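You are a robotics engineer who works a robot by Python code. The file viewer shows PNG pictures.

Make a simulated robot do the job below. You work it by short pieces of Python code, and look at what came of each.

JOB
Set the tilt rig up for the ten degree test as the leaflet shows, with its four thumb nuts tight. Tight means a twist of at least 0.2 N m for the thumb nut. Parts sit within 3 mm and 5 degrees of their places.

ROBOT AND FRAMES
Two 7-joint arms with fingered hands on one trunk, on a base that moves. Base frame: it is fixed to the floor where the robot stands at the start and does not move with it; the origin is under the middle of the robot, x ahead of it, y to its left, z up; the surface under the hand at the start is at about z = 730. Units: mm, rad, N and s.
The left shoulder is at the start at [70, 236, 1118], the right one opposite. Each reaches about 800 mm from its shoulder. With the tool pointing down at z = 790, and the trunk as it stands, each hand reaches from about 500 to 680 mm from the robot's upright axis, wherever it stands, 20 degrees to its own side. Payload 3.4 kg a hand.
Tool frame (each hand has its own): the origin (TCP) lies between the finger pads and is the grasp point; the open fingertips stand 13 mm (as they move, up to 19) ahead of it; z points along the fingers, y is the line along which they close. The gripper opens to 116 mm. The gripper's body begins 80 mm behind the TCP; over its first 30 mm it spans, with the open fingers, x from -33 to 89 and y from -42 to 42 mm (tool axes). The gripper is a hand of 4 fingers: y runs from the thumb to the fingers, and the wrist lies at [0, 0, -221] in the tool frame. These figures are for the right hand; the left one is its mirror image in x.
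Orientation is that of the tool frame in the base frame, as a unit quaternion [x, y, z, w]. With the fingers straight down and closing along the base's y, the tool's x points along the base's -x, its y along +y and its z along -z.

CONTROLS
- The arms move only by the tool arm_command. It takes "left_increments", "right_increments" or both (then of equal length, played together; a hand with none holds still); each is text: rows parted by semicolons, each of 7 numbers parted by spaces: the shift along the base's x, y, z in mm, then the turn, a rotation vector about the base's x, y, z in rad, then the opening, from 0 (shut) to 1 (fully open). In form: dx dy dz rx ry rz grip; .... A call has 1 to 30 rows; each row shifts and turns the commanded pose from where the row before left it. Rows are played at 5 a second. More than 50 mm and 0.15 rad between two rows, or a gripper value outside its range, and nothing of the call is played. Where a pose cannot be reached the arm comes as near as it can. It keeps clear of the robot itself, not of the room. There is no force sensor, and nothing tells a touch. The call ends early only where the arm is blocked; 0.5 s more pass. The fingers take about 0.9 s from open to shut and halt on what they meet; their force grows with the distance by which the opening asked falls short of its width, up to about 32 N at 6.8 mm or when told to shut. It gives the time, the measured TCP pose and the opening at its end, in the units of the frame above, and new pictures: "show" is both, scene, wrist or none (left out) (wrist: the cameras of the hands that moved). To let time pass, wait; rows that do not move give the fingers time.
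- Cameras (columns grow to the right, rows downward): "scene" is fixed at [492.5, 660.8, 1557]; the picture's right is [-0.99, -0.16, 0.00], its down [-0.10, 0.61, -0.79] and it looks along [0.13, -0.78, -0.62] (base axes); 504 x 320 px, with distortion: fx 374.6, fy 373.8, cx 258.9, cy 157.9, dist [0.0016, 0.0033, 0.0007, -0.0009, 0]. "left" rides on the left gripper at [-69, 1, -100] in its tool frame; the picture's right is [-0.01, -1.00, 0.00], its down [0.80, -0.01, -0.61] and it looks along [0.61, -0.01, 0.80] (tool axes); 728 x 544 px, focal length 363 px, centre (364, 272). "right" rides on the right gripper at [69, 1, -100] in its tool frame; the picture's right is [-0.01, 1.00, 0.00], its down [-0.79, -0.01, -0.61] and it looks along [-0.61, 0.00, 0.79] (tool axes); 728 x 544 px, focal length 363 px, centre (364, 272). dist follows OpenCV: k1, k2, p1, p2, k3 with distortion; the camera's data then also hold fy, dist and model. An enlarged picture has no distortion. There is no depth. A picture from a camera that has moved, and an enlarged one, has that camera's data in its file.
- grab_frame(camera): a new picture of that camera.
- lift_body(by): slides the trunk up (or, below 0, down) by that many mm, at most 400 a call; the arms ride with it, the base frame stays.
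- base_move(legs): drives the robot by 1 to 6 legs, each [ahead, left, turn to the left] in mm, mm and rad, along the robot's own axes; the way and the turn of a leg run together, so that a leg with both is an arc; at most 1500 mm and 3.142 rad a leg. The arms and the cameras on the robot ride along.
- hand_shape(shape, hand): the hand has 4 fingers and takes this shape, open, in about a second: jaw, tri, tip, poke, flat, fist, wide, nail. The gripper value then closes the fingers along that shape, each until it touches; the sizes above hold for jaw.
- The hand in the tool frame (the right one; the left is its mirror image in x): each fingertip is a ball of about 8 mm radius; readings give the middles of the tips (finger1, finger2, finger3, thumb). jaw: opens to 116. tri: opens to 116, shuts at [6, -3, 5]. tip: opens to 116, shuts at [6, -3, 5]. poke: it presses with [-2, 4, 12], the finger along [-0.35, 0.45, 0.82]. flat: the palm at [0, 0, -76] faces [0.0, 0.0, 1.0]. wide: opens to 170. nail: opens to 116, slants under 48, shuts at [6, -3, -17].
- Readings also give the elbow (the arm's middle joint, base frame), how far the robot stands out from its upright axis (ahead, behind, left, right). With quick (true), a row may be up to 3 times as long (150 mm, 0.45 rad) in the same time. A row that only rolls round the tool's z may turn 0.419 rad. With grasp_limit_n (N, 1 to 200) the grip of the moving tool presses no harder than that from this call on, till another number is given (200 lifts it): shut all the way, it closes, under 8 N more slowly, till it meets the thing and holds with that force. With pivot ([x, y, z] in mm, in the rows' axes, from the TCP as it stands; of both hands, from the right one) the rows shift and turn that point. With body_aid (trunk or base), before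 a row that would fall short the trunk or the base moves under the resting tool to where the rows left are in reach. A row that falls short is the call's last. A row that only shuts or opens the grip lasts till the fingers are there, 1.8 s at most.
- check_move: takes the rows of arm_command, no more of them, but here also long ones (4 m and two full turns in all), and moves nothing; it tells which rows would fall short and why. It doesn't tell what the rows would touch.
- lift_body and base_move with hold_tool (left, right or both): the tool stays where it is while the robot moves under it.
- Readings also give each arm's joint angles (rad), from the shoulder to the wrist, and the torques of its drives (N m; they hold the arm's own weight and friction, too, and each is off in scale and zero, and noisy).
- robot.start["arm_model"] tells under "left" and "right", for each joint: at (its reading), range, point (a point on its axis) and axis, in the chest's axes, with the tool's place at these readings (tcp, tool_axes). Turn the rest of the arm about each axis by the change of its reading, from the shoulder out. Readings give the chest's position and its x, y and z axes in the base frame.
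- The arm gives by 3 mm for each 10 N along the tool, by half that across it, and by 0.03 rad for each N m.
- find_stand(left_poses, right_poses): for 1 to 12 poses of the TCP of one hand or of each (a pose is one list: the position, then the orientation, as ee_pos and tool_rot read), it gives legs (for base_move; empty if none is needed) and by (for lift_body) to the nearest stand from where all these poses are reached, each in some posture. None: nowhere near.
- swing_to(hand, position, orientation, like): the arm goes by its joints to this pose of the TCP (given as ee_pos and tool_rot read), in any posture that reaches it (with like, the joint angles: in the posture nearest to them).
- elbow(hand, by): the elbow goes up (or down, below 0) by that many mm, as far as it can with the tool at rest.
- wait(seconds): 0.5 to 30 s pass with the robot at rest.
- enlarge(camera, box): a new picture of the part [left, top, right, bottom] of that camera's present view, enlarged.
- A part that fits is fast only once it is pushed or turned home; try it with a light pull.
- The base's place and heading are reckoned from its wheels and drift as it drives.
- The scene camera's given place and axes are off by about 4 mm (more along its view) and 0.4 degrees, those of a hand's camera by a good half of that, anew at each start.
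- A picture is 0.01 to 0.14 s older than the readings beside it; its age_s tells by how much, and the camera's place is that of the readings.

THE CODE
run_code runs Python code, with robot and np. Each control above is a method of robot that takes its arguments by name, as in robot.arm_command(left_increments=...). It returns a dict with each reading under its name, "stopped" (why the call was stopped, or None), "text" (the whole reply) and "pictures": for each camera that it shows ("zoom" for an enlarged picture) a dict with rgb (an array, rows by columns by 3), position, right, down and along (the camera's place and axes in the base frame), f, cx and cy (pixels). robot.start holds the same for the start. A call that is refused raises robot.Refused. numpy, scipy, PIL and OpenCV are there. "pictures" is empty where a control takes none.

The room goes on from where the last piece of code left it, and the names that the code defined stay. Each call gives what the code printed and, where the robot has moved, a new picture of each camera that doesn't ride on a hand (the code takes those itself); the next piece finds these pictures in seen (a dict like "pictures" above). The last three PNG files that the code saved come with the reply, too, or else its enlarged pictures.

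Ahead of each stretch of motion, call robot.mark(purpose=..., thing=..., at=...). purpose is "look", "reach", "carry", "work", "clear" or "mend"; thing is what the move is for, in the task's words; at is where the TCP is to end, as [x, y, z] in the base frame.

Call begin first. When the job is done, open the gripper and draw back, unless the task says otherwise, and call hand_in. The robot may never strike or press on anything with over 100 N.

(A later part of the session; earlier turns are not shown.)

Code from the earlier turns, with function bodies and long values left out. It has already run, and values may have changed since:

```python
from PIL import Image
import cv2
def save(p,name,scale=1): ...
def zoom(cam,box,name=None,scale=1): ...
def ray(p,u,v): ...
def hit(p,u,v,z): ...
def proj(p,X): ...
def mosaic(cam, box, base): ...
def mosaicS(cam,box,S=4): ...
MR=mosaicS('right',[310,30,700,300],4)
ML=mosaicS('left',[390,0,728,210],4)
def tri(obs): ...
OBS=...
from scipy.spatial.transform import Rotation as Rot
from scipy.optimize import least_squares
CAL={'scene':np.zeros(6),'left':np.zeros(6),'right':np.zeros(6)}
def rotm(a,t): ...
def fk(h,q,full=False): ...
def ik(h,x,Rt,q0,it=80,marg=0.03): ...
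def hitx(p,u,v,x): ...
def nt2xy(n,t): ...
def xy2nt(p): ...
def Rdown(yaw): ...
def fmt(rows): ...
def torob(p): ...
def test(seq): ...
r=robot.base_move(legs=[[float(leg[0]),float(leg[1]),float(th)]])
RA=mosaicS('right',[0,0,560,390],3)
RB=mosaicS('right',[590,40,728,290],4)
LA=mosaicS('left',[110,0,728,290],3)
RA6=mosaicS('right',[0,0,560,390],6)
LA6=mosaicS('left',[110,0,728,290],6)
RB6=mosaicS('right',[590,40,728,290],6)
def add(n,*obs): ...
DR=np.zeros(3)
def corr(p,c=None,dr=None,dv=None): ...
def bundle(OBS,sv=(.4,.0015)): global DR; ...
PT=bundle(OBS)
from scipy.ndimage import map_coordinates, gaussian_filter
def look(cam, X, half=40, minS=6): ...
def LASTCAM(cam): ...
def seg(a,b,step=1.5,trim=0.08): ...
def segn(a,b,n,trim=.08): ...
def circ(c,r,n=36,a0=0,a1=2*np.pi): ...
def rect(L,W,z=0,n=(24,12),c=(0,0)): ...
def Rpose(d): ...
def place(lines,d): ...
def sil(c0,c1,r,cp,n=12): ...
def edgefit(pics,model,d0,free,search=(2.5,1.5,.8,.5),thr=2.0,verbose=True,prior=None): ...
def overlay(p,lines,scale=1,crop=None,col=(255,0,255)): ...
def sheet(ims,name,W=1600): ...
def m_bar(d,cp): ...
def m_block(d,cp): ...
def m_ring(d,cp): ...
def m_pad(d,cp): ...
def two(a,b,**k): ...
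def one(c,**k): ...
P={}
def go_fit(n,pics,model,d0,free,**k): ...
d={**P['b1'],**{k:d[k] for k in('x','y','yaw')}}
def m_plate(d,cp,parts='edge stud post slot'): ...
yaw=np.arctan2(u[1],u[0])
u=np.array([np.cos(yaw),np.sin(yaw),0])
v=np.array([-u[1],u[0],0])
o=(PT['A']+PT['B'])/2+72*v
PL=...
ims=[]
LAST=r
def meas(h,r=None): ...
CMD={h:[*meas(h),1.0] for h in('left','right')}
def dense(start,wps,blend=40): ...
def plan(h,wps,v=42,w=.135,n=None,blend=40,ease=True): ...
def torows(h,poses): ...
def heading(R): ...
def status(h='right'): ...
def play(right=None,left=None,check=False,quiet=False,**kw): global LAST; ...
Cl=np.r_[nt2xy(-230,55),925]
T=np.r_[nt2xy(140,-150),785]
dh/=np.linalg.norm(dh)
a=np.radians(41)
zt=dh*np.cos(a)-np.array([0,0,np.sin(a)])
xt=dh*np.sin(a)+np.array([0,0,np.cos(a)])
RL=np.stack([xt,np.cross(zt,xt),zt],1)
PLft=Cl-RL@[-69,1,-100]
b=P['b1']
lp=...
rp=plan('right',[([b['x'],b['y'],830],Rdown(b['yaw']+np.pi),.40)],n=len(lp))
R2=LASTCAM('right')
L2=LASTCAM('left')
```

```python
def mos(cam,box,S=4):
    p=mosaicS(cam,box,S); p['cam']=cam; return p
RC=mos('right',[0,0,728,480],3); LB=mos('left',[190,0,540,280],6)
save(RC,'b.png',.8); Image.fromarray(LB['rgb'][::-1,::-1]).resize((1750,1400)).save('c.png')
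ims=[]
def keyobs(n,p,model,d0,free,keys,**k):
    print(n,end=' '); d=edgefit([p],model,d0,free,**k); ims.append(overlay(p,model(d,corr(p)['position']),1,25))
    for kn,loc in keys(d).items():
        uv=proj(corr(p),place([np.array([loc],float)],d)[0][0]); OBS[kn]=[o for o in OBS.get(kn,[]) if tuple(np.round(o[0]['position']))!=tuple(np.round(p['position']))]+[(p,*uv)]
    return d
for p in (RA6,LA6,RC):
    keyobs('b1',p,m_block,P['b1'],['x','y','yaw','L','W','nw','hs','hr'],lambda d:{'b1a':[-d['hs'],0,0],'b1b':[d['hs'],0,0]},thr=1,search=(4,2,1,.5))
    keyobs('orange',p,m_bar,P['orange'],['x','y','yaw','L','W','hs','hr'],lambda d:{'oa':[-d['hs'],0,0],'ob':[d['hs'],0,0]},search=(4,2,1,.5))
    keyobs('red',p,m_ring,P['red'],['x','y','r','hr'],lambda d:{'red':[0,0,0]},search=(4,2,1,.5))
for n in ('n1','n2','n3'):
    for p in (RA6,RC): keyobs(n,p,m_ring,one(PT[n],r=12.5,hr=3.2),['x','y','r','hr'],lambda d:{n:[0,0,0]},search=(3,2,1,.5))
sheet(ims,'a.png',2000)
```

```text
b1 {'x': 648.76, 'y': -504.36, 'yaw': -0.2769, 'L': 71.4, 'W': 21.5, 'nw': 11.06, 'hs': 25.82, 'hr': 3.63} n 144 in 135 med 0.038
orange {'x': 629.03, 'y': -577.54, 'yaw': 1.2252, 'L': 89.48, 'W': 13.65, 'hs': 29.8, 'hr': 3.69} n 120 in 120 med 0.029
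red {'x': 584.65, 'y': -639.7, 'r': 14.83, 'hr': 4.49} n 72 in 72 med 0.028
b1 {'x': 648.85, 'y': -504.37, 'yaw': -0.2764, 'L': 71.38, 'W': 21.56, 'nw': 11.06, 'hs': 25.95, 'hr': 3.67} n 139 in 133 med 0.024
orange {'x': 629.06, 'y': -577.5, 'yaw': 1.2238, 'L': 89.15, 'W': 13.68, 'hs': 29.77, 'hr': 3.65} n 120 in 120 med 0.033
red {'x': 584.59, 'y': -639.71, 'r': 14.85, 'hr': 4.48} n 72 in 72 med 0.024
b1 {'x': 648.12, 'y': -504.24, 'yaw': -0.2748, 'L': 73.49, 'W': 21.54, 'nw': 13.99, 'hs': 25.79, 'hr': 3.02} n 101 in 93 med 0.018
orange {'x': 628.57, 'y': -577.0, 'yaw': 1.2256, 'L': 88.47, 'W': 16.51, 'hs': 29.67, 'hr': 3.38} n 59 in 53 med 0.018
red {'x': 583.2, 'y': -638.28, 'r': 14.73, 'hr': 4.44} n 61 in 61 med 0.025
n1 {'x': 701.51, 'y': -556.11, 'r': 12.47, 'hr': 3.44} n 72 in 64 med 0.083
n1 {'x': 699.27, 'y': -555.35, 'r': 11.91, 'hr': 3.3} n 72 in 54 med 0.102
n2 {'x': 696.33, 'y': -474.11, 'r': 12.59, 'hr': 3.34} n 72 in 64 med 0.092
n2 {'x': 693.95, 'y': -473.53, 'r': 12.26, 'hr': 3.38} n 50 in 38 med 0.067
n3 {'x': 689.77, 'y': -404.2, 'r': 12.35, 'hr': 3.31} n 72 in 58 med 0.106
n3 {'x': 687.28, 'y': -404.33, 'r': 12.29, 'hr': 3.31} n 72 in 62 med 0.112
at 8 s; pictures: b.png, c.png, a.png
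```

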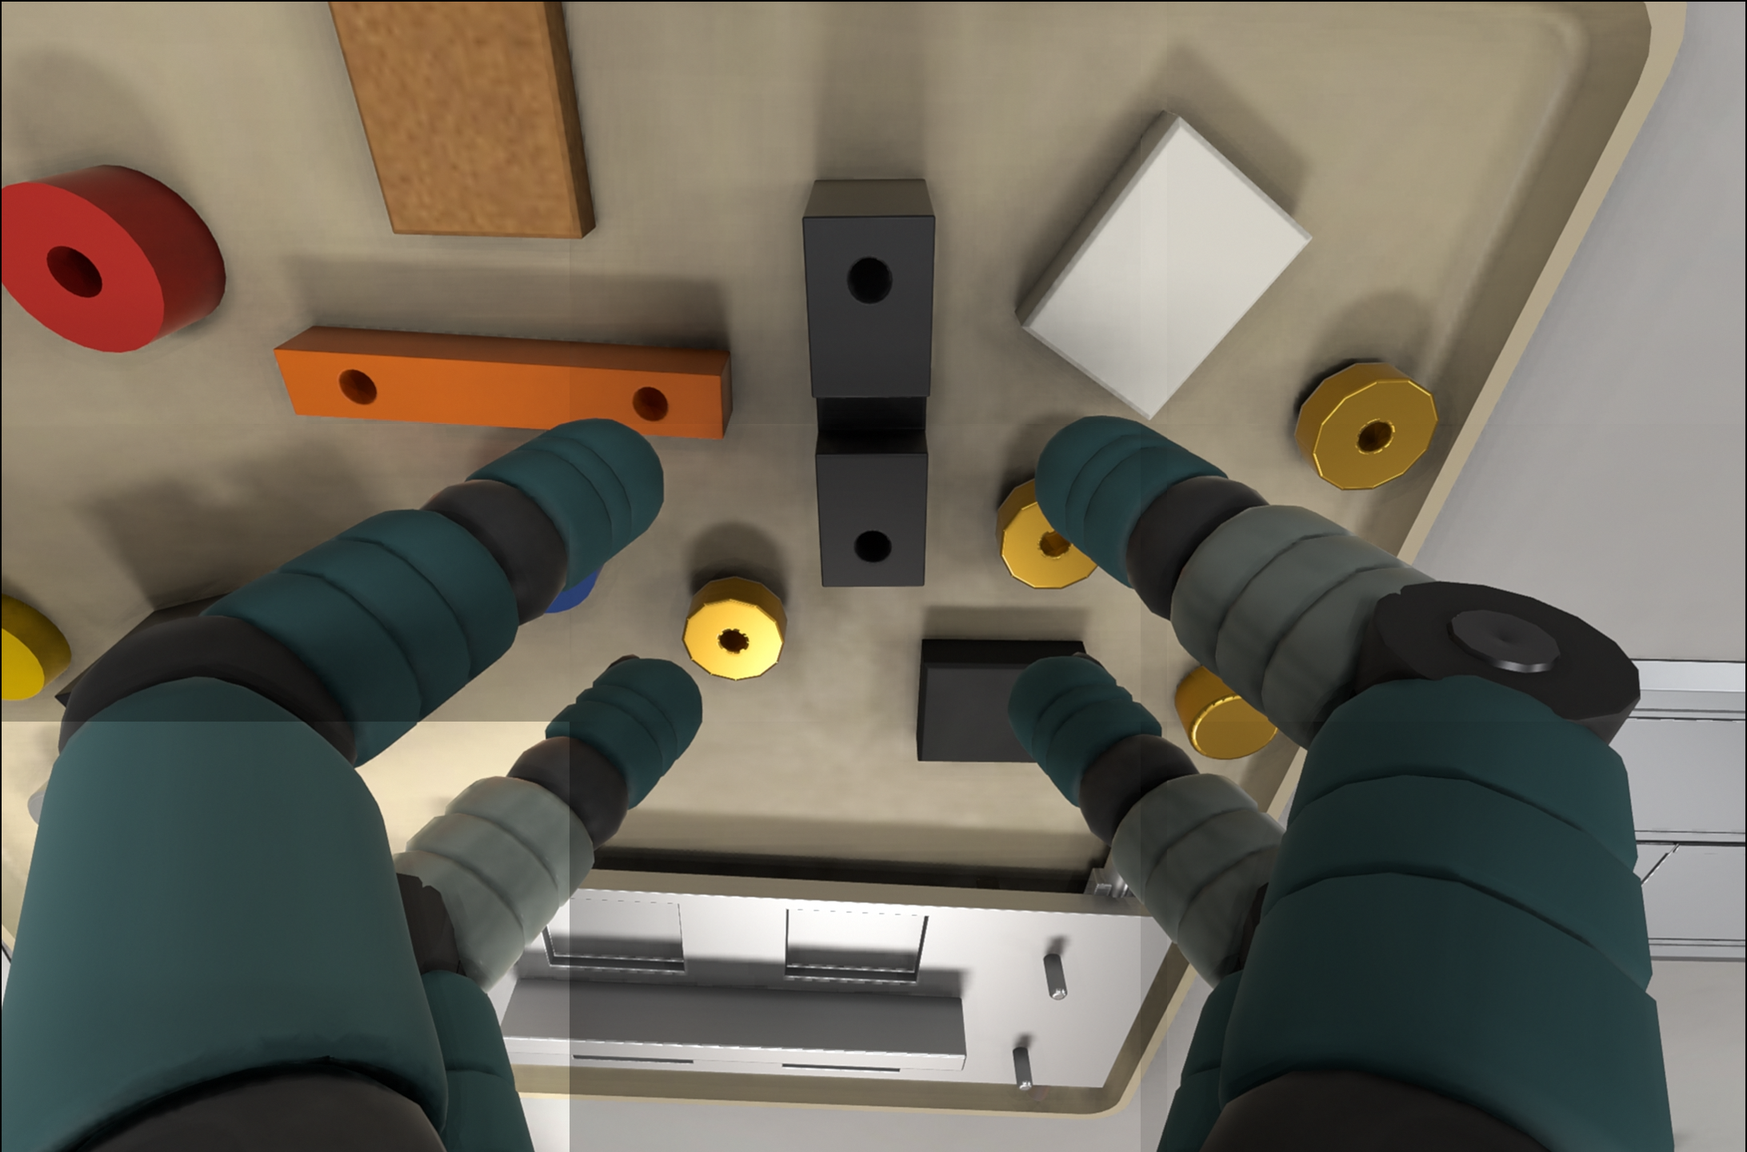

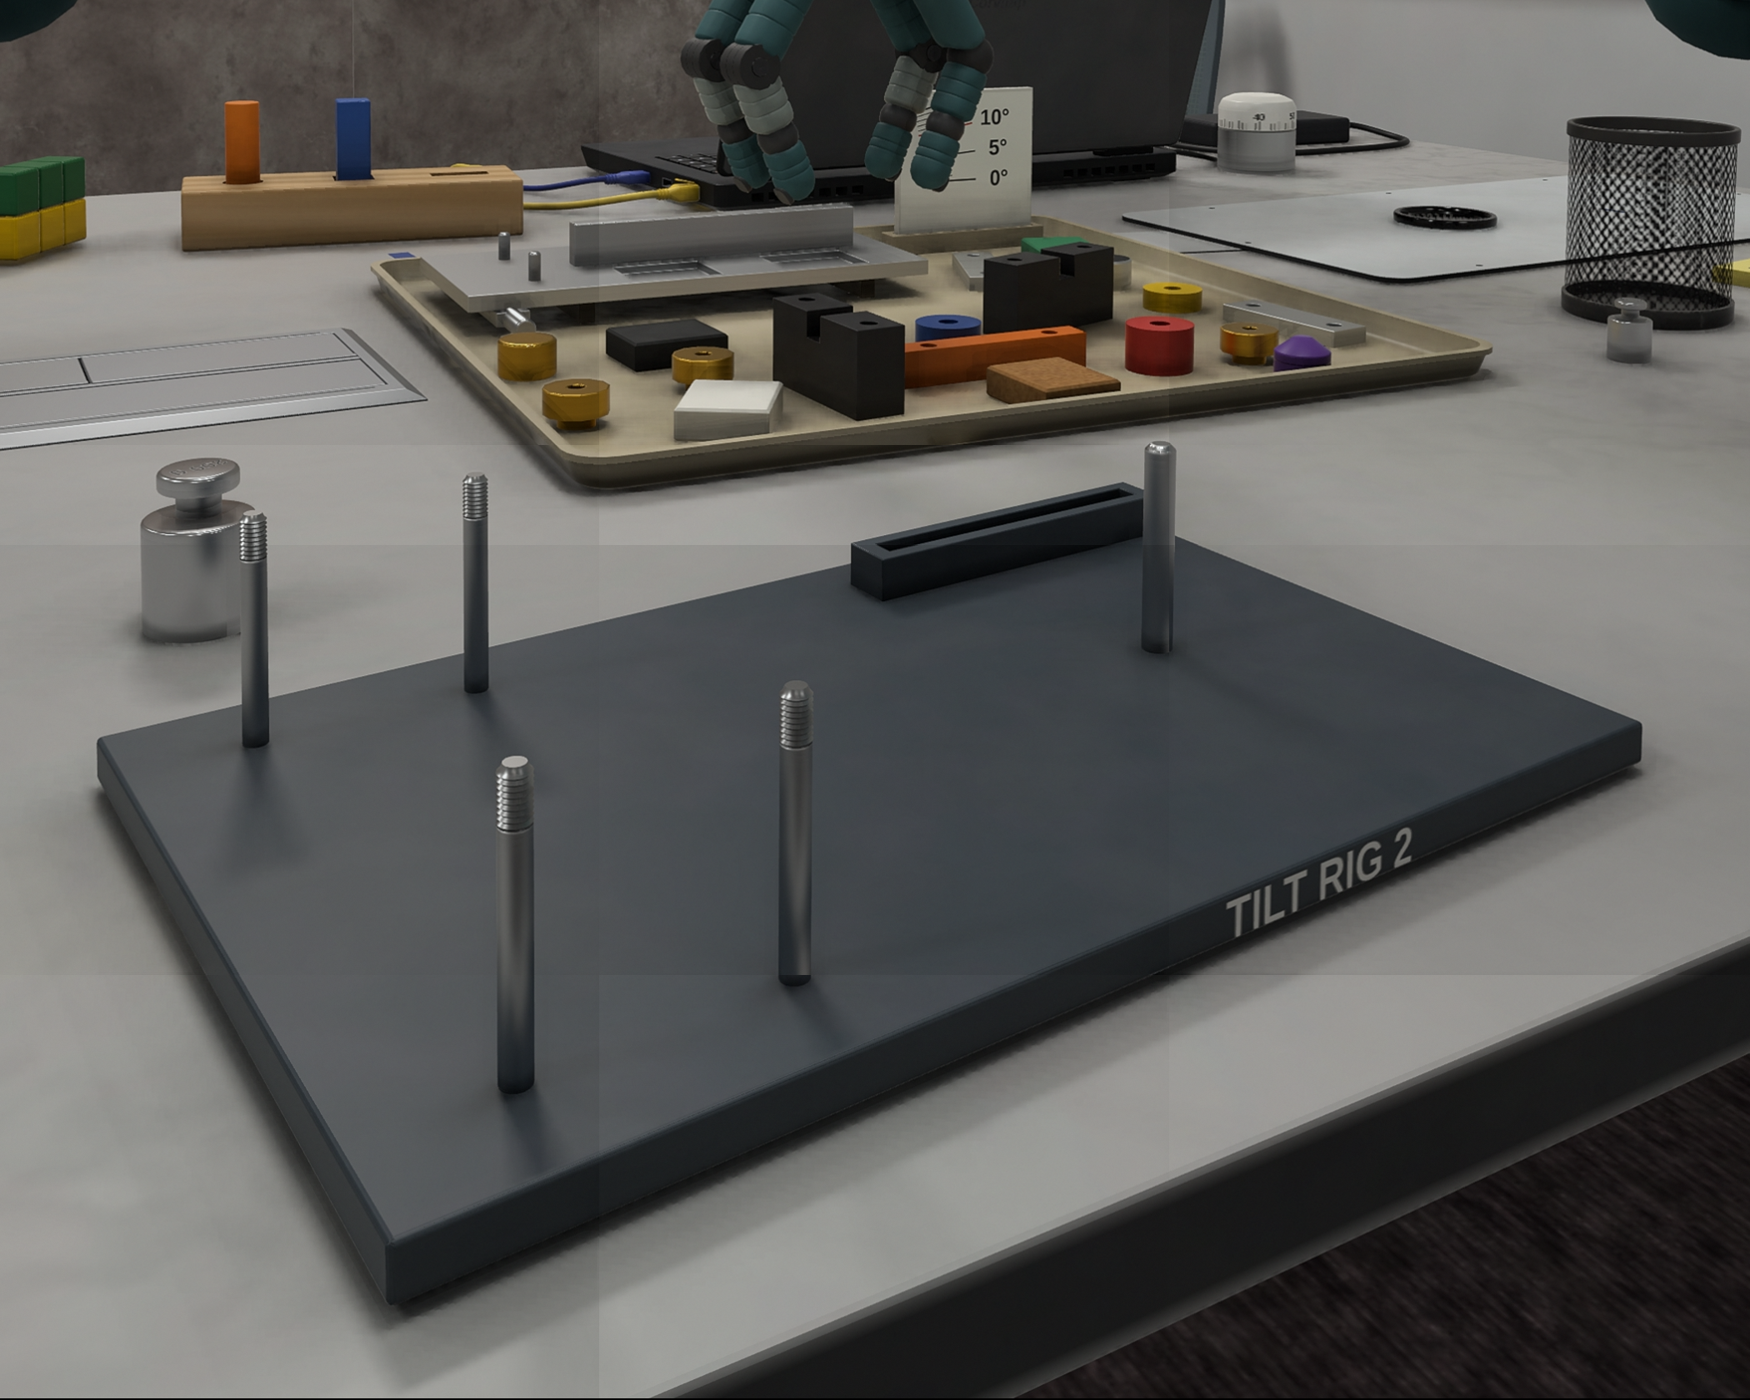

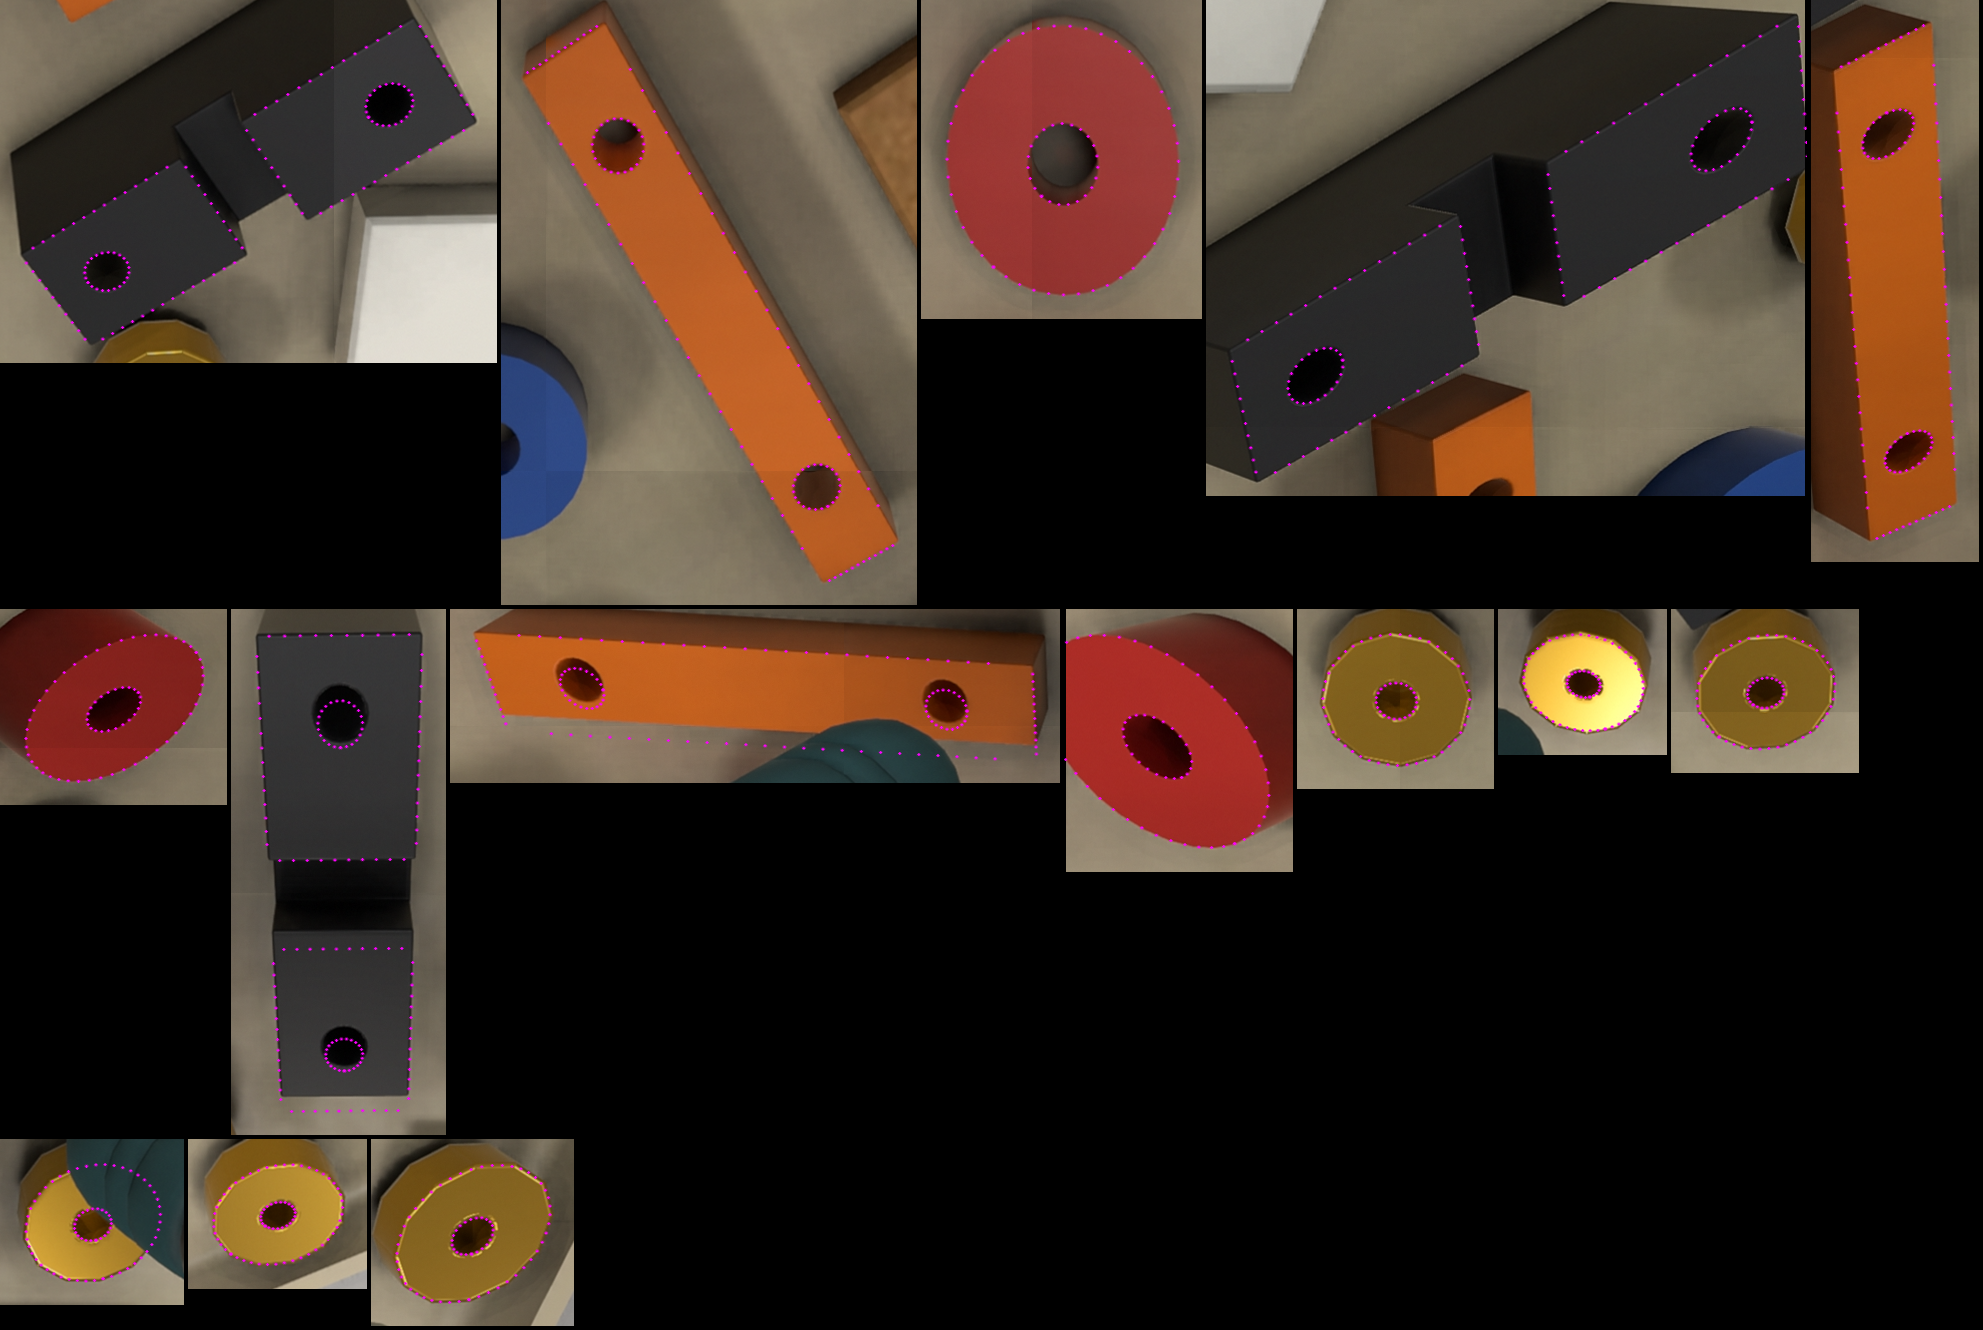

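```python
ims=[]
def coarse(p,model,d0,rng=5,step=.5,keys=('x','y')):
    # exhaustive shift search on gradient agreement
    q=corr(p); im=gaussian_filter(np.sqrt(np.asarray(p['rgb'],'f4'))*16,(2,2,0)); gy,gx=np.gradient(im,axis=(0,1))
    lines=model(d0,q['position']); X=np.vstack(lines); tg=np.vstack([np.gradient(proj(q,l),axis=0) for l in lines]); tg/=np.linalg.norm(tg,axis=1)[:,None]+1e-9
    best=(-1,0,0)
    for dx in np.arange(-rng,rng+.01,step):
        for dy in np.arange(-rng,rng+.01,step):
            uv=np.round(proj(q,X+[dx,dy,0])).astype(int); u=np.clip(uv[:,0],0,im.shape[1]-1); v=np.clip(uv[:,1],0,im.shape[0]-1)
            s=np.sqrt(np.linalg.norm(-gx[v,u]*tg[:,1:2]+gy[v,u]*tg[:,0:1],axis=1)).mean()
            if s>best[0]: best=(s,dx,dy)
    d=dict(d0); d['x']+=best[1]; d['y']+=best[2]; return d
keyobs('b1',RC,m_block,coarse(RC,m_block,P['b1']),['x','y','yaw','L','W','nw','hs','hr'],lambda d:{'b1a':[-d['hs'],0,0],'b1b':[d['hs'],0,0]},thr=1,search=(1,.7,.5))
keyobs('orange',RC,m_bar,coarse(RC,m_bar,P['orange']),['x','y','yaw','L','W','hs','hr'],lambda d:{'oa':[-d['hs'],0,0],'ob':[d['hs'],0,0]},search=(1,.7,.5))
for n,(u,v) in dict(A=(515,762),B=(796,685),post=(1160,445),P1=(388,1243),P2=(1641,722),b1a=(868,322),b1b=(805,299),red=(1159,323),n3=(576,386),n2=(703,353),n4=(1250,329),yel=(1172,289),ob=(929,346),oa=(1048,331),pin1=(534,253),pin2=(504,234)).items():
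    add(n,(LB,2099.4-1.2*(u+.5)+.1,1679.4-1.2*(v+.5)+.1))
add('pin1',(RC,1058/.8,994/.8)); add('pin2',(RC,1024/.8,1084/.8))
for k in ('ck1','ck2','ck3','ck4'): OBS.pop(k,None)
DIST=[('b1a','b1b',52),('oa','ob',60),('A','B',52),('pin1','pin2',60)]
import inspect
def bundle(OBS,sv=(.4,.002)):
    global DR
    names=list(OBS); X0=np.array([tri([(corr(p),u,v) for p,u,v in OBS[n]])[0] for n in names])
    keyf=lambda p:tuple(int(a) for a in np.round(p['position'],0))
    views=sorted({keyf(p) for n in names for p,u,v in OBS[n] if p['cam']!='scene'}); vi={k:i for i,k in enumerate(views)}
    pics={id(p):p for n in names for p,u,v in OBS[n]}
    lst={k:[(i,u,v) for i,n in enumerate(names) for p,u,v in OBS[n] if id(p)==k] for k in pics}
    lst={k:(np.array([a[0] for a in v]),np.array([a[1:] for a in v],float)) for k,v in lst.items()}
    cams=list(CAL); sig={'scene':[8,8,6,.007,.01,.01],'left':[1.5,1.5,2,.004,.004,.004],'right':[1.5,1.5,2,.004,.004,.004]}
    o=21+6*len(views); DI=[(names.index(a),names.index(b),d) for a,b,d in DIST if a in names and b in names]
    def f(x):
        C={c:x[6*i:6*i+6] for i,c in enumerate(cams)}; dr=x[18:21]; V=x[21:o].reshape(-1,6); X=x[o:].reshape(-1,3); r=[]
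        for k,p in pics.items():
            q=corr(p,C[p['cam']],dr,V[vi[keyf(p)]] if p['cam']!='scene' else np.zeros(6)); I,UV=lst[k]
            dist=np.linalg.norm(X[I]-q['position'],axis=1)[:,None]
            r.append(((proj(q,X[I])-UV)/np.maximum(1.2 if p.get('old') else .9,.08*q['f']/dist)).ravel())
        r+=[C[c]/sig[c] for c in cams]+[dr/[8,8,.01],(V/np.repeat(sv,3)).ravel(),np.array([(np.linalg.norm(X[a]-X[b])-d)/.1 for a,b,d in DI])]
        return np.concatenate(r)
    s=least_squares(f,np.r_[np.concatenate([CAL[c] for c in cams]),DR,np.zeros(6*len(views)),X0.ravel()],x_scale='jac',loss='soft_l1')
    for i,c in enumerate(cams): CAL[c]=s.x[6*i:6*i+6]
    DR=s.x[18:21]; sd=np.sqrt(np.diag(np.linalg.inv(s.jac.T@s.jac)))
    for i,c in enumerate(cams): print(c,np.r_[CAL[c][:3],CAL[c][3:]*1000],'+-',sd[6*i:6*i+6]*[1,1,1,1e3,1e3,1e3])
    print('drift',DR*[1,1,1e3],'rms',np.sqrt(np.mean(s.fun**2)),np.abs(s.fun).max())
    V=s.x[21:o].reshape(-1,6)
    for k in views: print(k,V[vi[k]]*[1,1,1,1e3,1e3,1e3])
    for p in pics.values():
        if p['cam']!='scene': p['dv']=V[vi[keyf(p)]]
    return dict(zip(names,s.x[o:].reshape(-1,3)))
PT=bundle(OBS)
for k,v in PT.items(): print(k,v,end='; ')
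print([np.linalg.norm(PT[a]-PT[b]) for a,b in (('P1','P2'),('P2','P3'),('A','B'),('b1a','b1b'))])
sheet(ims,'a.png')
```

```text
b1 {'x': 646.69, 'y': -503.83, 'yaw': -0.2745, 'L': 71.19, 'W': 21.54, 'nw': 10.96, 'hs': 25.61, 'hr': 3.63} n 144 in 133 med 0.021
orange {'x': 627.19, 'y': -576.54, 'yaw': 1.2252, 'L': 88.47, 'W': 13.57, 'hs': 29.63, 'hr': 3.57} n 115 in 114 med 0.024
scene [ 18.11   5.48 -15.47  -0.17  -8.49  -9.73] +- [3.53 2.95 3.09 2.17 2.53 2.13]
left [-0.16  0.44 -0.32 -1.9  -4.15 -1.2 ] +- [0.76 1.16 1.07 1.84 1.94 1.53]
right [ 2.25 -2.62  5.34  3.95  4.01 -1.71] +- [0.57 0.85 1.33 1.98 1.79 2.05]
drift [-11.84   2.71  11.65] rms 0.6234454292282877 2.8444170382429474
(128, 15, 926) [ 0.15 -0.07 -0.08  0.28 -0.27 -0.5 ]
(261, -410, 1085) [-0.1  -0.06 -0.22 -0.54  0.94  0.3 ]
(473, -78, 1132) [ 0.08  0.06  0.16 -0.72 -0.06  0.44]
(507, -266, 1133) [-0.05 -0.04  0.04  0.73  1.54 -0.03]
(554, -659, 1085) [-0.13  0.13  0.14  2.63  0.52  0.97]
(583, -486, 930) [ 0.07 -0.05 -0.06 -0.57  0.67 -0.45]
A [ 359.46 -145.91  794.65]; B [ 349.11 -196.85  794.68]; post [ 388.77 -362.1   794.83]; P1 [ 343.   -113.27  742.16]; P2 [ 283.39 -406.38  742.07]; P3 [ 468.34 -443.97  740.99]; blue [ 664.36 -591.63  747.02]; n1 [ 699.8  -554.61  746.95]; n2 [ 694.33 -471.94  747.24]; n3 [ 687.29 -401.85  747.22]; n4 [ 561.5  -679.14  746.69]; brass [ 765.23 -433.89  747.06]; b1a [ 621.59 -495.66  768.12]; b1b [ 671.73 -509.6   767.96]; oa [ 616.9  -604.64  747.87]; ob [ 637.07 -548.13  747.78]; pin1 [ 850.61 -498.67  765.06]; pin2 [ 906.73 -519.89  764.64]; red [ 582.54 -639.13  751.99]; yel [ 652.65 -750.37  741.22]; steel [ 706.88 -768.84  746.  ]; b2a [ 669.67 -644.3   767.95]; b2b [ 668.86 -696.59  766.34]; s1a [ 792.25 -755.42  736.94]; s1b [ 751.72 -720.57  739.52]; s2a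 [ 606.69 -754.33  738.26]; s2b [ 555.73 -746.48  735.82]; sl1 [ 463.16 -340.89  753.98]; sl2 [ 469.65 -342.    754.04]; sl3 [ 451.68 -431.63  754.03]; sl4 [ 444.93 -430.16  754.24]; tB [ 840.47 -455.    751.65]; tA [ 942.67 -492.99  751.51]; tC [ 755.95 -678.56  753.25]; [np.float64(299.1036302686338), np.float64(188.73024551004357), np.float64(51.97723323618147), np.float64(52.040697968091706)]
at 8 s; pictures: a.png
```

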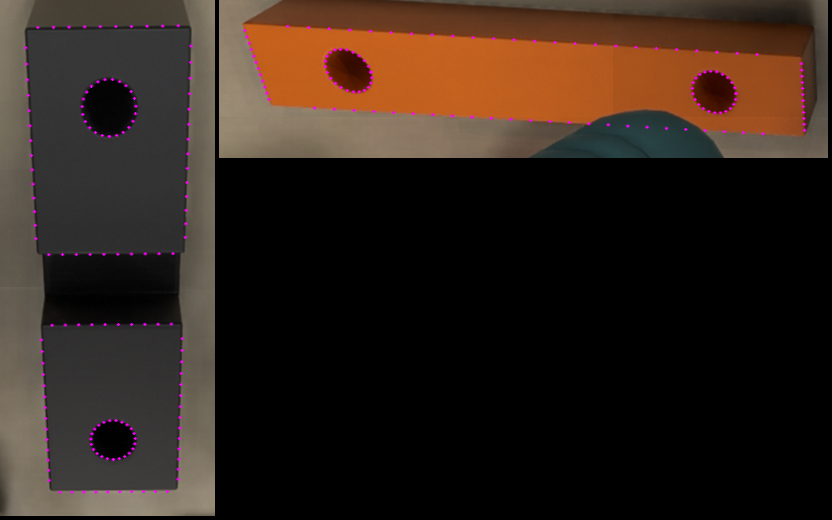

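```python
ims=[]
for a,b_ in ((RB6,RB),): a['dv']=b_['dv']
u=(PT['P2']-PT['P1']); yaw=np.arctan2(u[1],u[0]); u=np.array([np.cos(yaw),np.sin(yaw),0]); v=np.array([-u[1],u[0],0]); o=(PT['A']+PT['B'])/2+72*v
PL=dict(P['plate'],x=o[0],y=o[1],z=742,yaw=yaw,u0=-55,u1=245,Wp=190,sv=72,sr=2.9,sh=52.6,pu=180,pv=0,pr=4,sL=91,sW=7,sz=12,su=190,slv=72)
go_fit('plate',[LA6,LB,RB6,MR,ML],m_plate,PL,['x','y','z','yaw','u0','u1','Wp','sv','sr','sh','pu','pv','pr','sL','sW','sz','su','slv'],search=(2,1.2,.8,.5),thr=1)
PL=dict(P['plate'])
def pl(u,v,w=0,d=None): return place([np.array([[u,v,w]],float)],d or PL)[0][0]
d=dict(P['b1'],z=768,x=646.7,y=-502.6,L=71.8,W=21.7,hs=26,nw=11.1,hr=3.68)
b=edgefit([RC],m_block,d,['x','y','z','yaw'],thr=1,search=(1,.7,.5)); P['b1']=b
robot.mark(purpose='reach',thing='first bearing block',at=[b['x'],b['y'],762])
def hold(h,n=1,g=None): return [[CMD[h][0],CMD[h][1],CMD[h][2] if g is None else g]]*n
play(plan('right',[([b['x']+.5,b['y']+.4,761.5],Rdown(b['yaw']+np.pi),.33)],v=30))
play(hold('right',1,0),grasp_limit_n=20)
print(LAST['right_fingertips'])
G=LASTCAM('right'); save(G,'a.png',1.5)
```

```text
plate {'x': 424.7, 'y': -185.66, 'z': 742.33, 'yaw': -1.7713, 'u0': -54.59, 'u1': 244.9, 'Wp': 189.28, 'sv': 71.95, 'sr': 2.83, 'sh': 52.43, 'pu': 180.02, 'pv': -0.18, 'pr': 3.94, 'sL': 91.18, 'sW': 6.86, 'sz': 11.66, 'su': 190.08, 'slv': 72.0} n 1545 in 1227 med 0.094
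{'x': 646.37, 'y': -502.58, 'z': 768.57, 'yaw': -0.272} n 144 in 132 med 0.049
r t 9.3 pos [ 645.3 -503.9  763.1] err [-1.57 -1.72  1.6 ] rot err [-5.95  0.81 -4.95] hd 164.1 gap 37.7 q [-0.99  2.18  0.38  1.83  1.77 -0.84 -0.01] chest [  95.9 -505.3 1116.7] 
r t 10.8 pos [ 645.3 -503.8  763.1] err [-1.57 -1.62  1.6 ] rot err [-5.95  0.81 -4.95] hd 164.1 gap 14.0 q [-0.99  2.18  0.38  1.84  1.77 -0.83 -0.01] chest [  95.9 -505.3 1116.7] 
[[18.7, 19.0, 4.2], [-19.1, 10.4, 5.0], [-18.5, -10.0, 5.2], [18.6, -18.3, 5.3]]
at 11 s; pictures: scene, a.png
```

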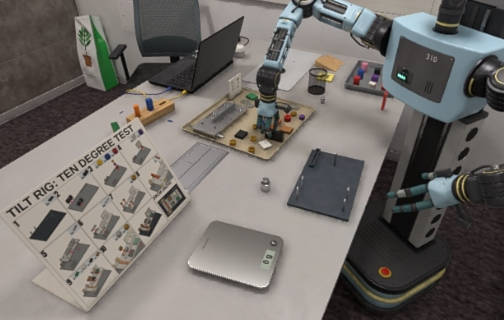

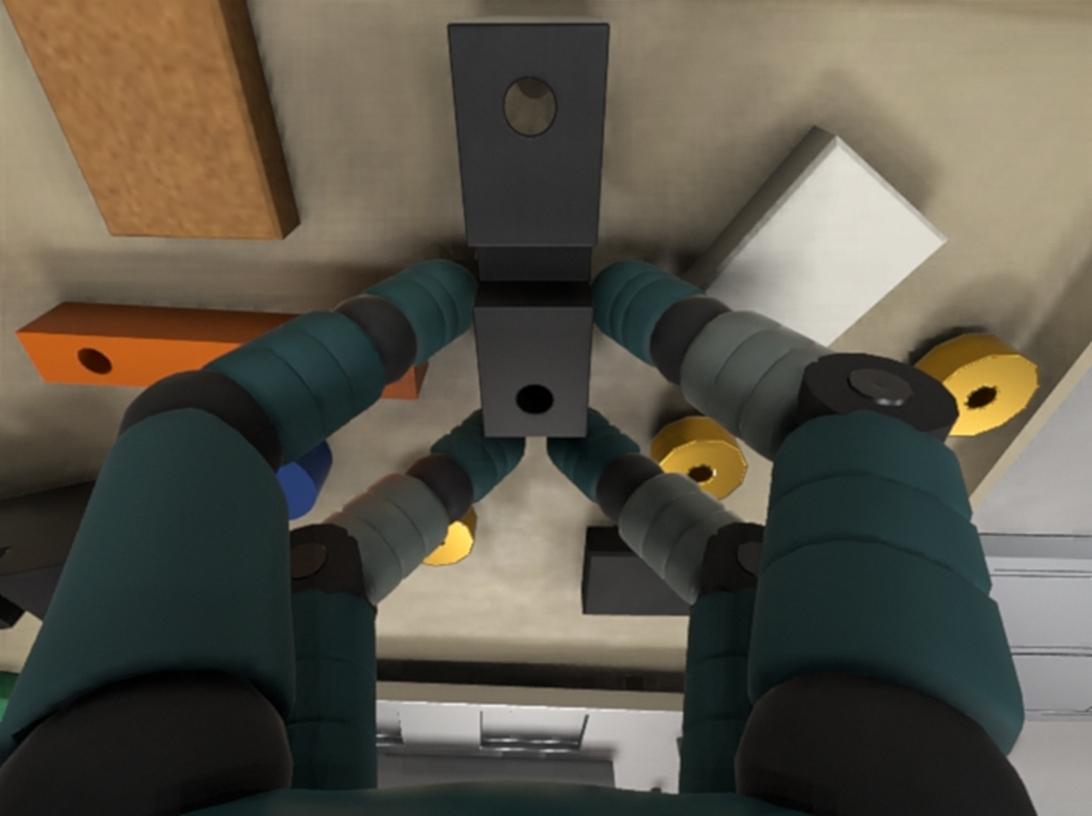

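```python
G3=mos('right',[200,0,560,400],3); save(G3,'a.png')
lz=look('left',[647,-503,770],70); Image.fromarray(lz['rgb'][::-1,::-1]).resize((1456,1088)).save('b.png')
sz=look('scene',[647,-503,770],70); save(sz,'c.png',2.5)
p_,R_=meas('right'); d=dict(b); d['x']+=28*R_[0,0]; d['y']+=28*R_[1,0]
d=coarse(G3,m_block,d); d=edgefit([G3],m_block,d,['x','y','z','yaw','ry','rx'],thr=1,search=(2,1,.5)); print(R_.T@(np.array([d['x'],d['y'],d['z']])-p_))
print(LAST['text'])
```

```text
Traceback (most recent call last):
  File "code21", line 5, in <module>
    d=coarse(G3,m_block,d); d=edgefit([G3],m_block,d,['x','y','z','yaw','ry','rx'],thr=1,search=(2,1,.5)); print(R_.T@(np.array([d['x'],d['y'],d['z']])-p_))
                              ~~~~~~~^^^^^^^^^^^^^^^^^^^^^^^^^^^^^^^^^^^^^^^^^^^^^^^^^^^^^^^^^^^^^^^^^^^^
  File "code15", line 52, in edgefit
    so=least_squares(f,[d[k] for k in free],loss='cauchy',f_scale=max(.1,sr/5),x_scale='jac'); d.update(zip(free,map(float,so.x)))
                        ~^^^
KeyError: 'ry'
at 11 s; pictures: a.png, b.png, c.png
```

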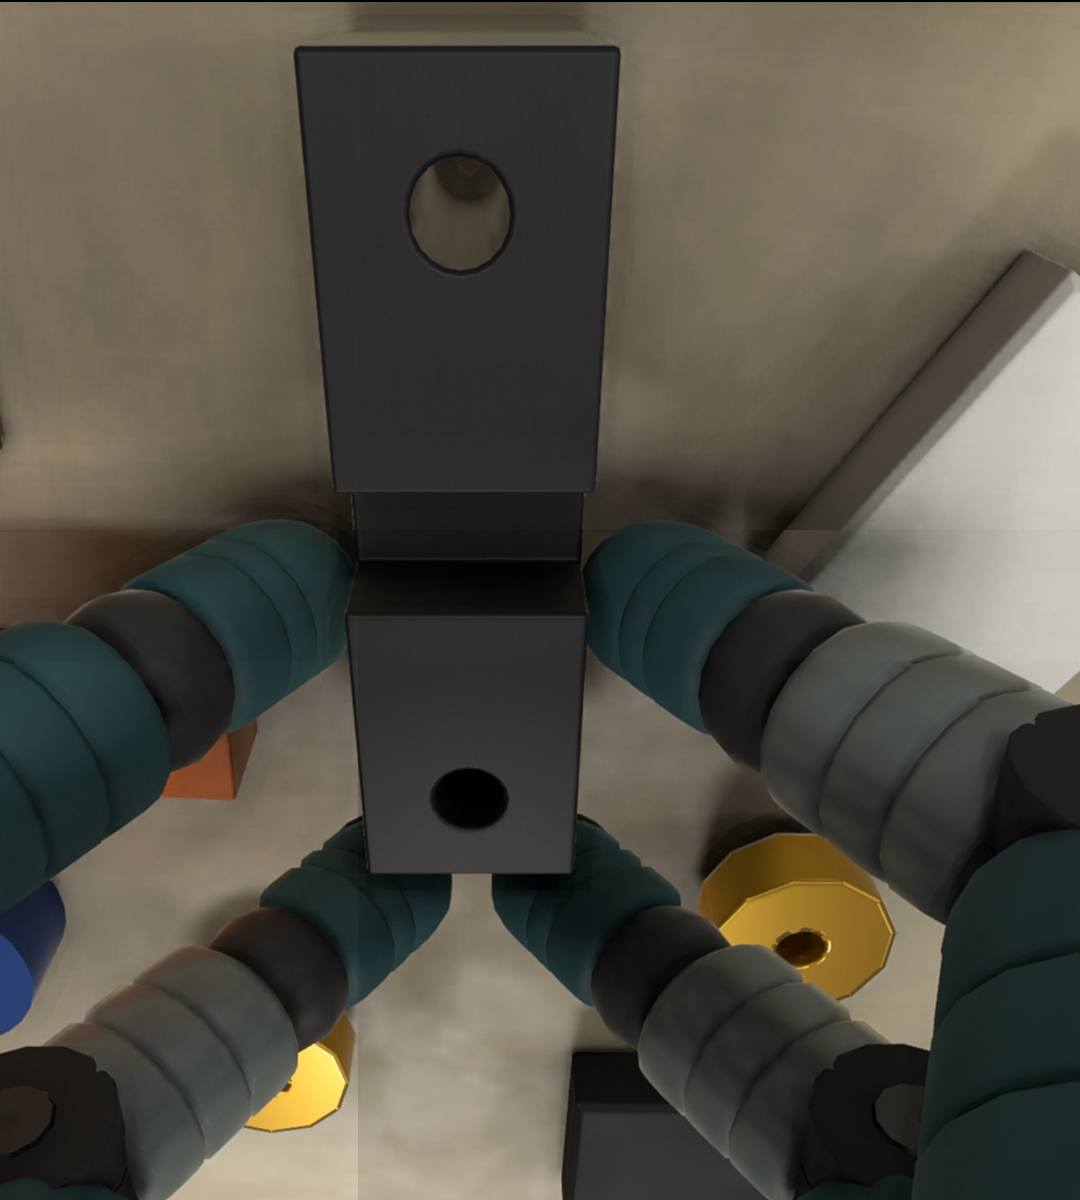

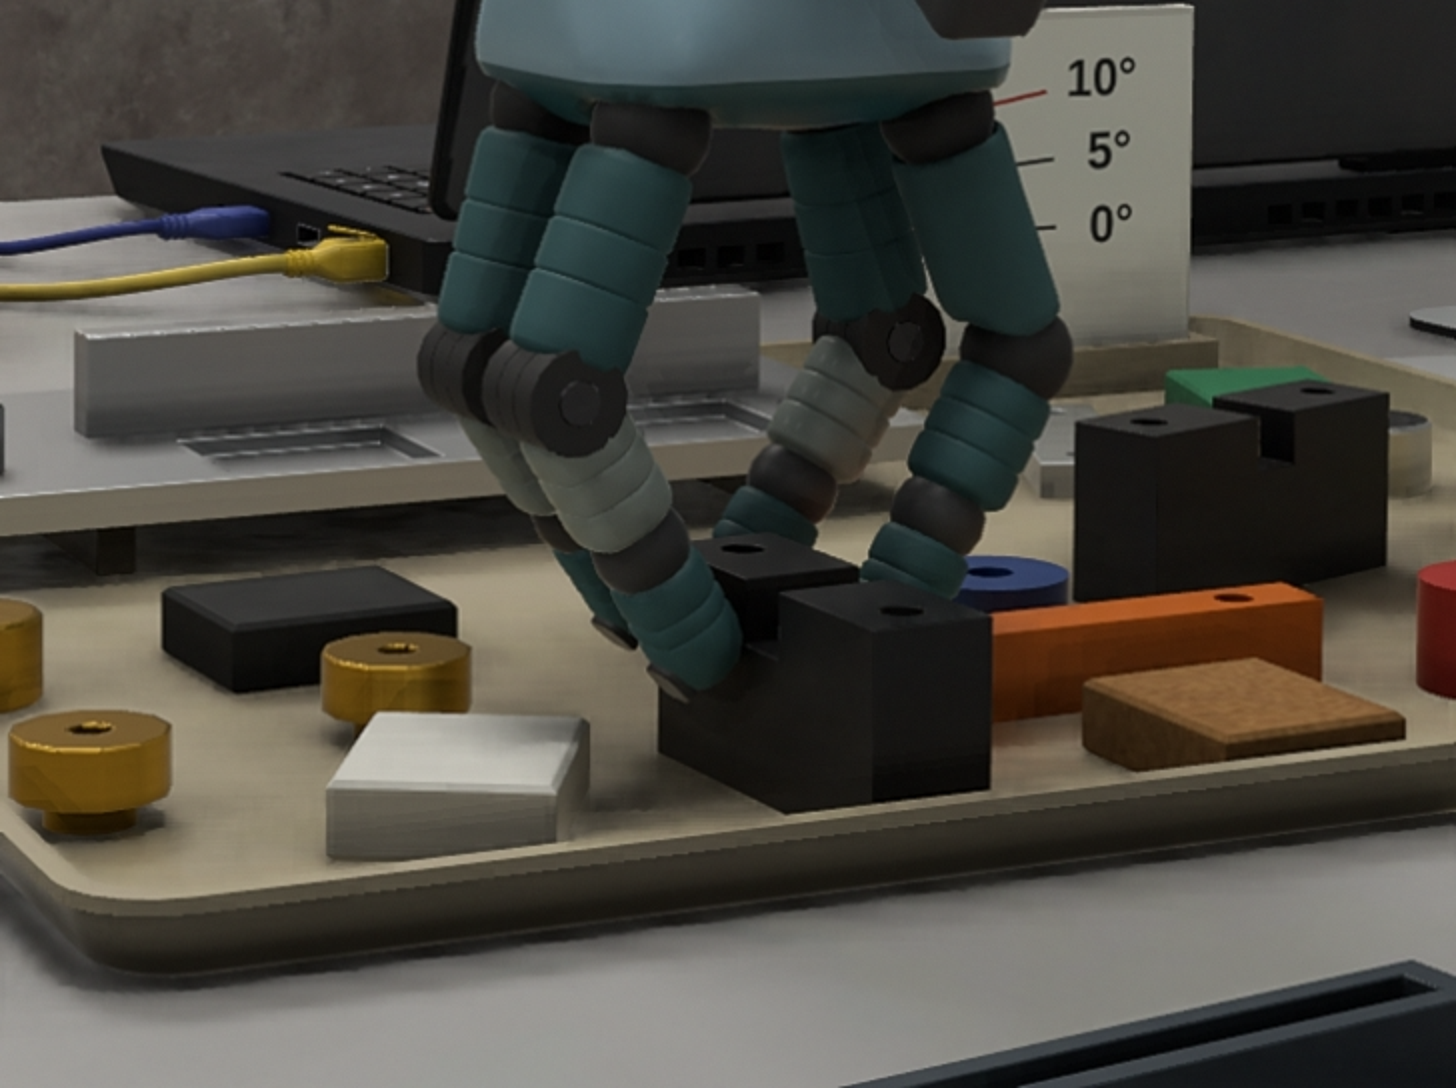

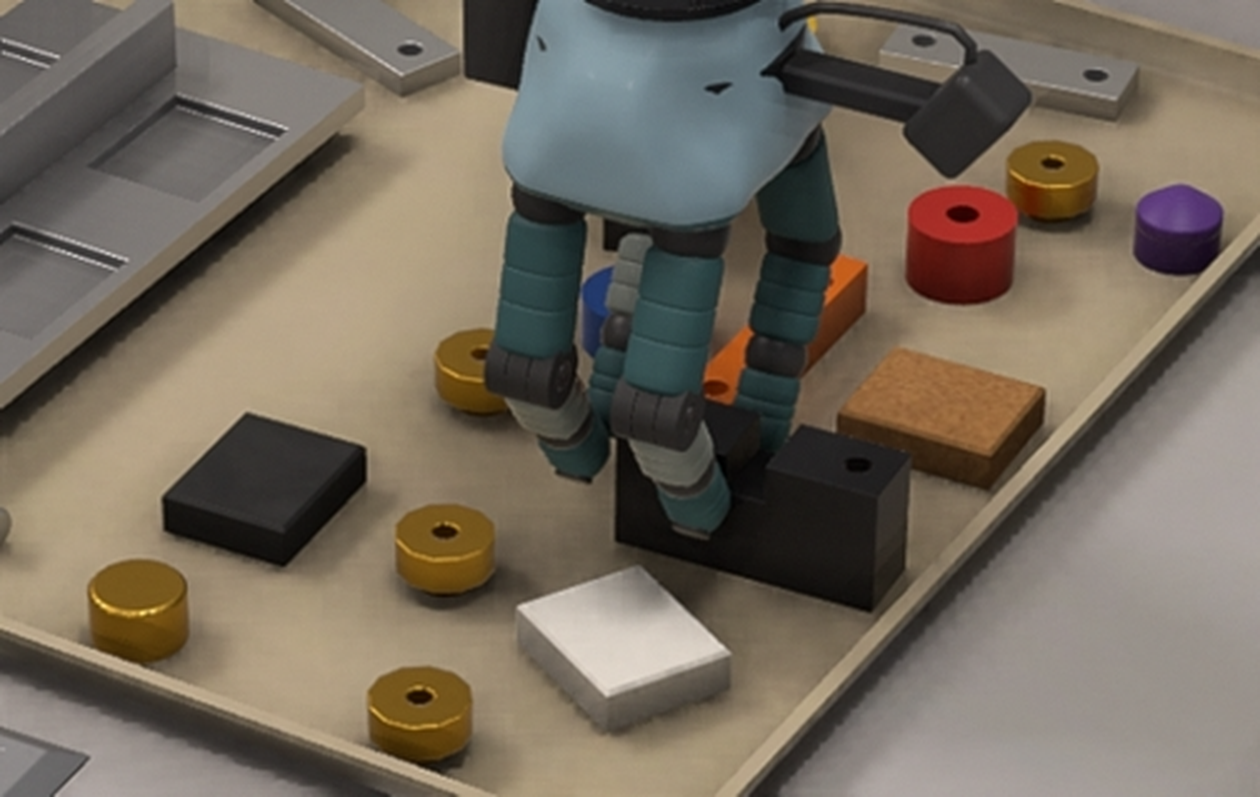

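```python
def intool(d,h='right'):
    p_,R_=meas(h); return R_.T@(np.array([d['x'],d['y'],d['z']])-p_)
d=edgefit([G3],m_block,dict(d,rx=0,ry=0),['x','y','z','yaw','ry','rx'],thr=1,search=(2,1,.5)); print(intool(d))
robot.mark(purpose='mend',thing='first bearing block',at=[d['x'],d['y'],762])
play(hold('right',1,.30))
e=meas('right')[0]-CMD['right'][0]
play(plan('right',[(np.array([d['x'],d['y'],763])-e,Rdown(d['yaw']+np.pi))],v=20))
print(LAST['right_fingertips'])
G3=mos('right',[200,0,560,400],3); save(G3,'a.png',.7)
d=edgefit([G3],m_block,coarse(G3,m_block,d),['x','y','z','yaw','ry','rx'],thr=1,search=(2,1,.5)); print(intool(d))
```

```text
{'x': 617.27, 'y': -495.91, 'z': 769.18, 'yaw': -0.2794, 'ry': 0.0033, 'rx': -0.0032} n 144 in 138 med 0.045
[29.12 -0.11 -6.1 ]
r t 11.5 pos [ 645.2 -503.9  763.2] err [-1.67 -1.72  1.7 ] rot err [-5.95  0.81 -4.95] hd 164.1 gap 33.6 q [-0.99  2.18  0.38  1.84  1.77 -0.84 -0.01] chest [  95.8 -505.3 1116.7] 
r t 12.6 pos [ 616.8 -497.   760.5] err [-2.14 -2.81 -0.8 ] rot err [-6.22 -1.15  2.43] hd 164.1 gap 33.8 q [-0.97  2.21  0.36  1.93  1.71 -0.81  0.12] chest [  95.7 -505.3 1116.7] 
[[18.2, 25.7, 5.0], [-19.8, 25.3, 4.6], [-18.8, -24.7, 5.1], [19.1, -25.5, 4.8]]
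{'x': 616.83, 'y': -496.18, 'z': 769.2, 'yaw': -0.2821, 'ry': 0.0089, 'rx': -0.0005} n 144 in 136 med 0.043
[ 0.17  0.74 -8.7 ]
at 13 s; pictures: scene, a.png
```

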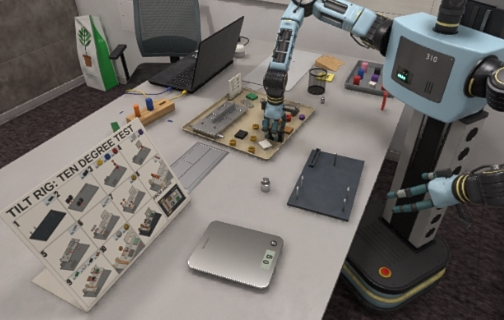

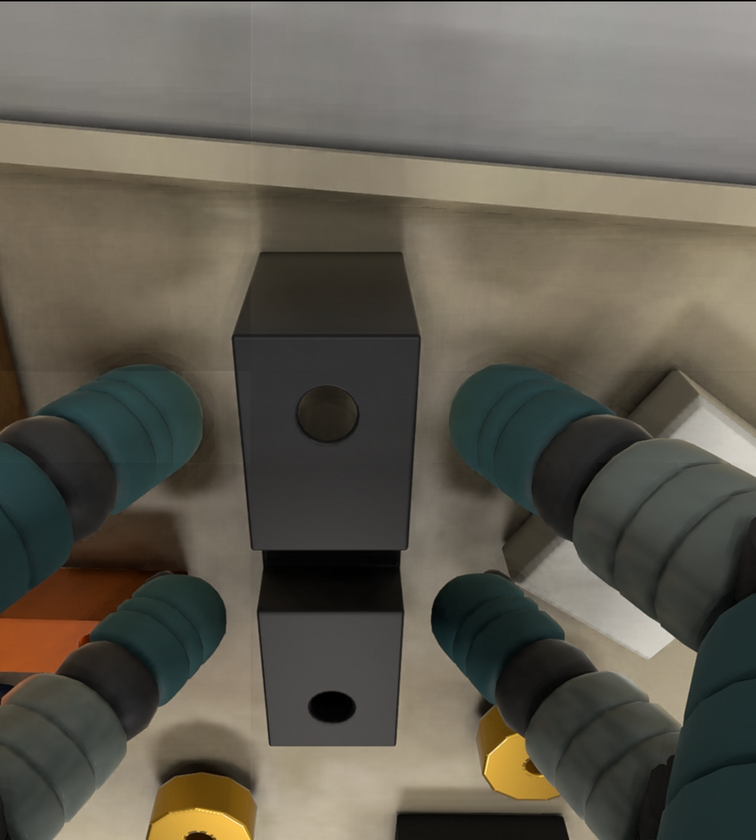

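```python
play(hold('right',1,.24)+hold('right',1,.19)+hold('right',1,.15))
print(LAST['right_fingertips'])
G3=mos('right',[200,0,560,400],3); save(G3,'a.png',.7)
d=edgefit([G3],m_block,coarse(G3,m_block,d),['x','y','z','yaw','ry','rx'],thr=1,search=(2,1,.5)); print(intool(d))
```

```text
r t 14.0 pos [ 616.9 -497.   760.4] err [-2.04 -2.81 -0.9 ] rot err [-5.94  0.84  2.43] hd 164.1 gap 24.6 q [-0.97  2.21  0.36  1.93  1.71 -0.81  0.11] chest [  95.8 -505.3 1116.7] 
[[19.5, 15.0, 3.0], [-18.9, 16.1, 2.7], [-18.7, -15.9, 3.0], [19.4, -16.7, 1.7]]
{'x': 616.67, 'y': -497.3, 'z': 769.18, 'yaw': -0.2716, 'ry': 0.0079, 'rx': -0.0103} n 144 in 119 med 0.053
[ 0.14 -0.4  -8.78]
at 14 s; pictures: scene, a.png
```

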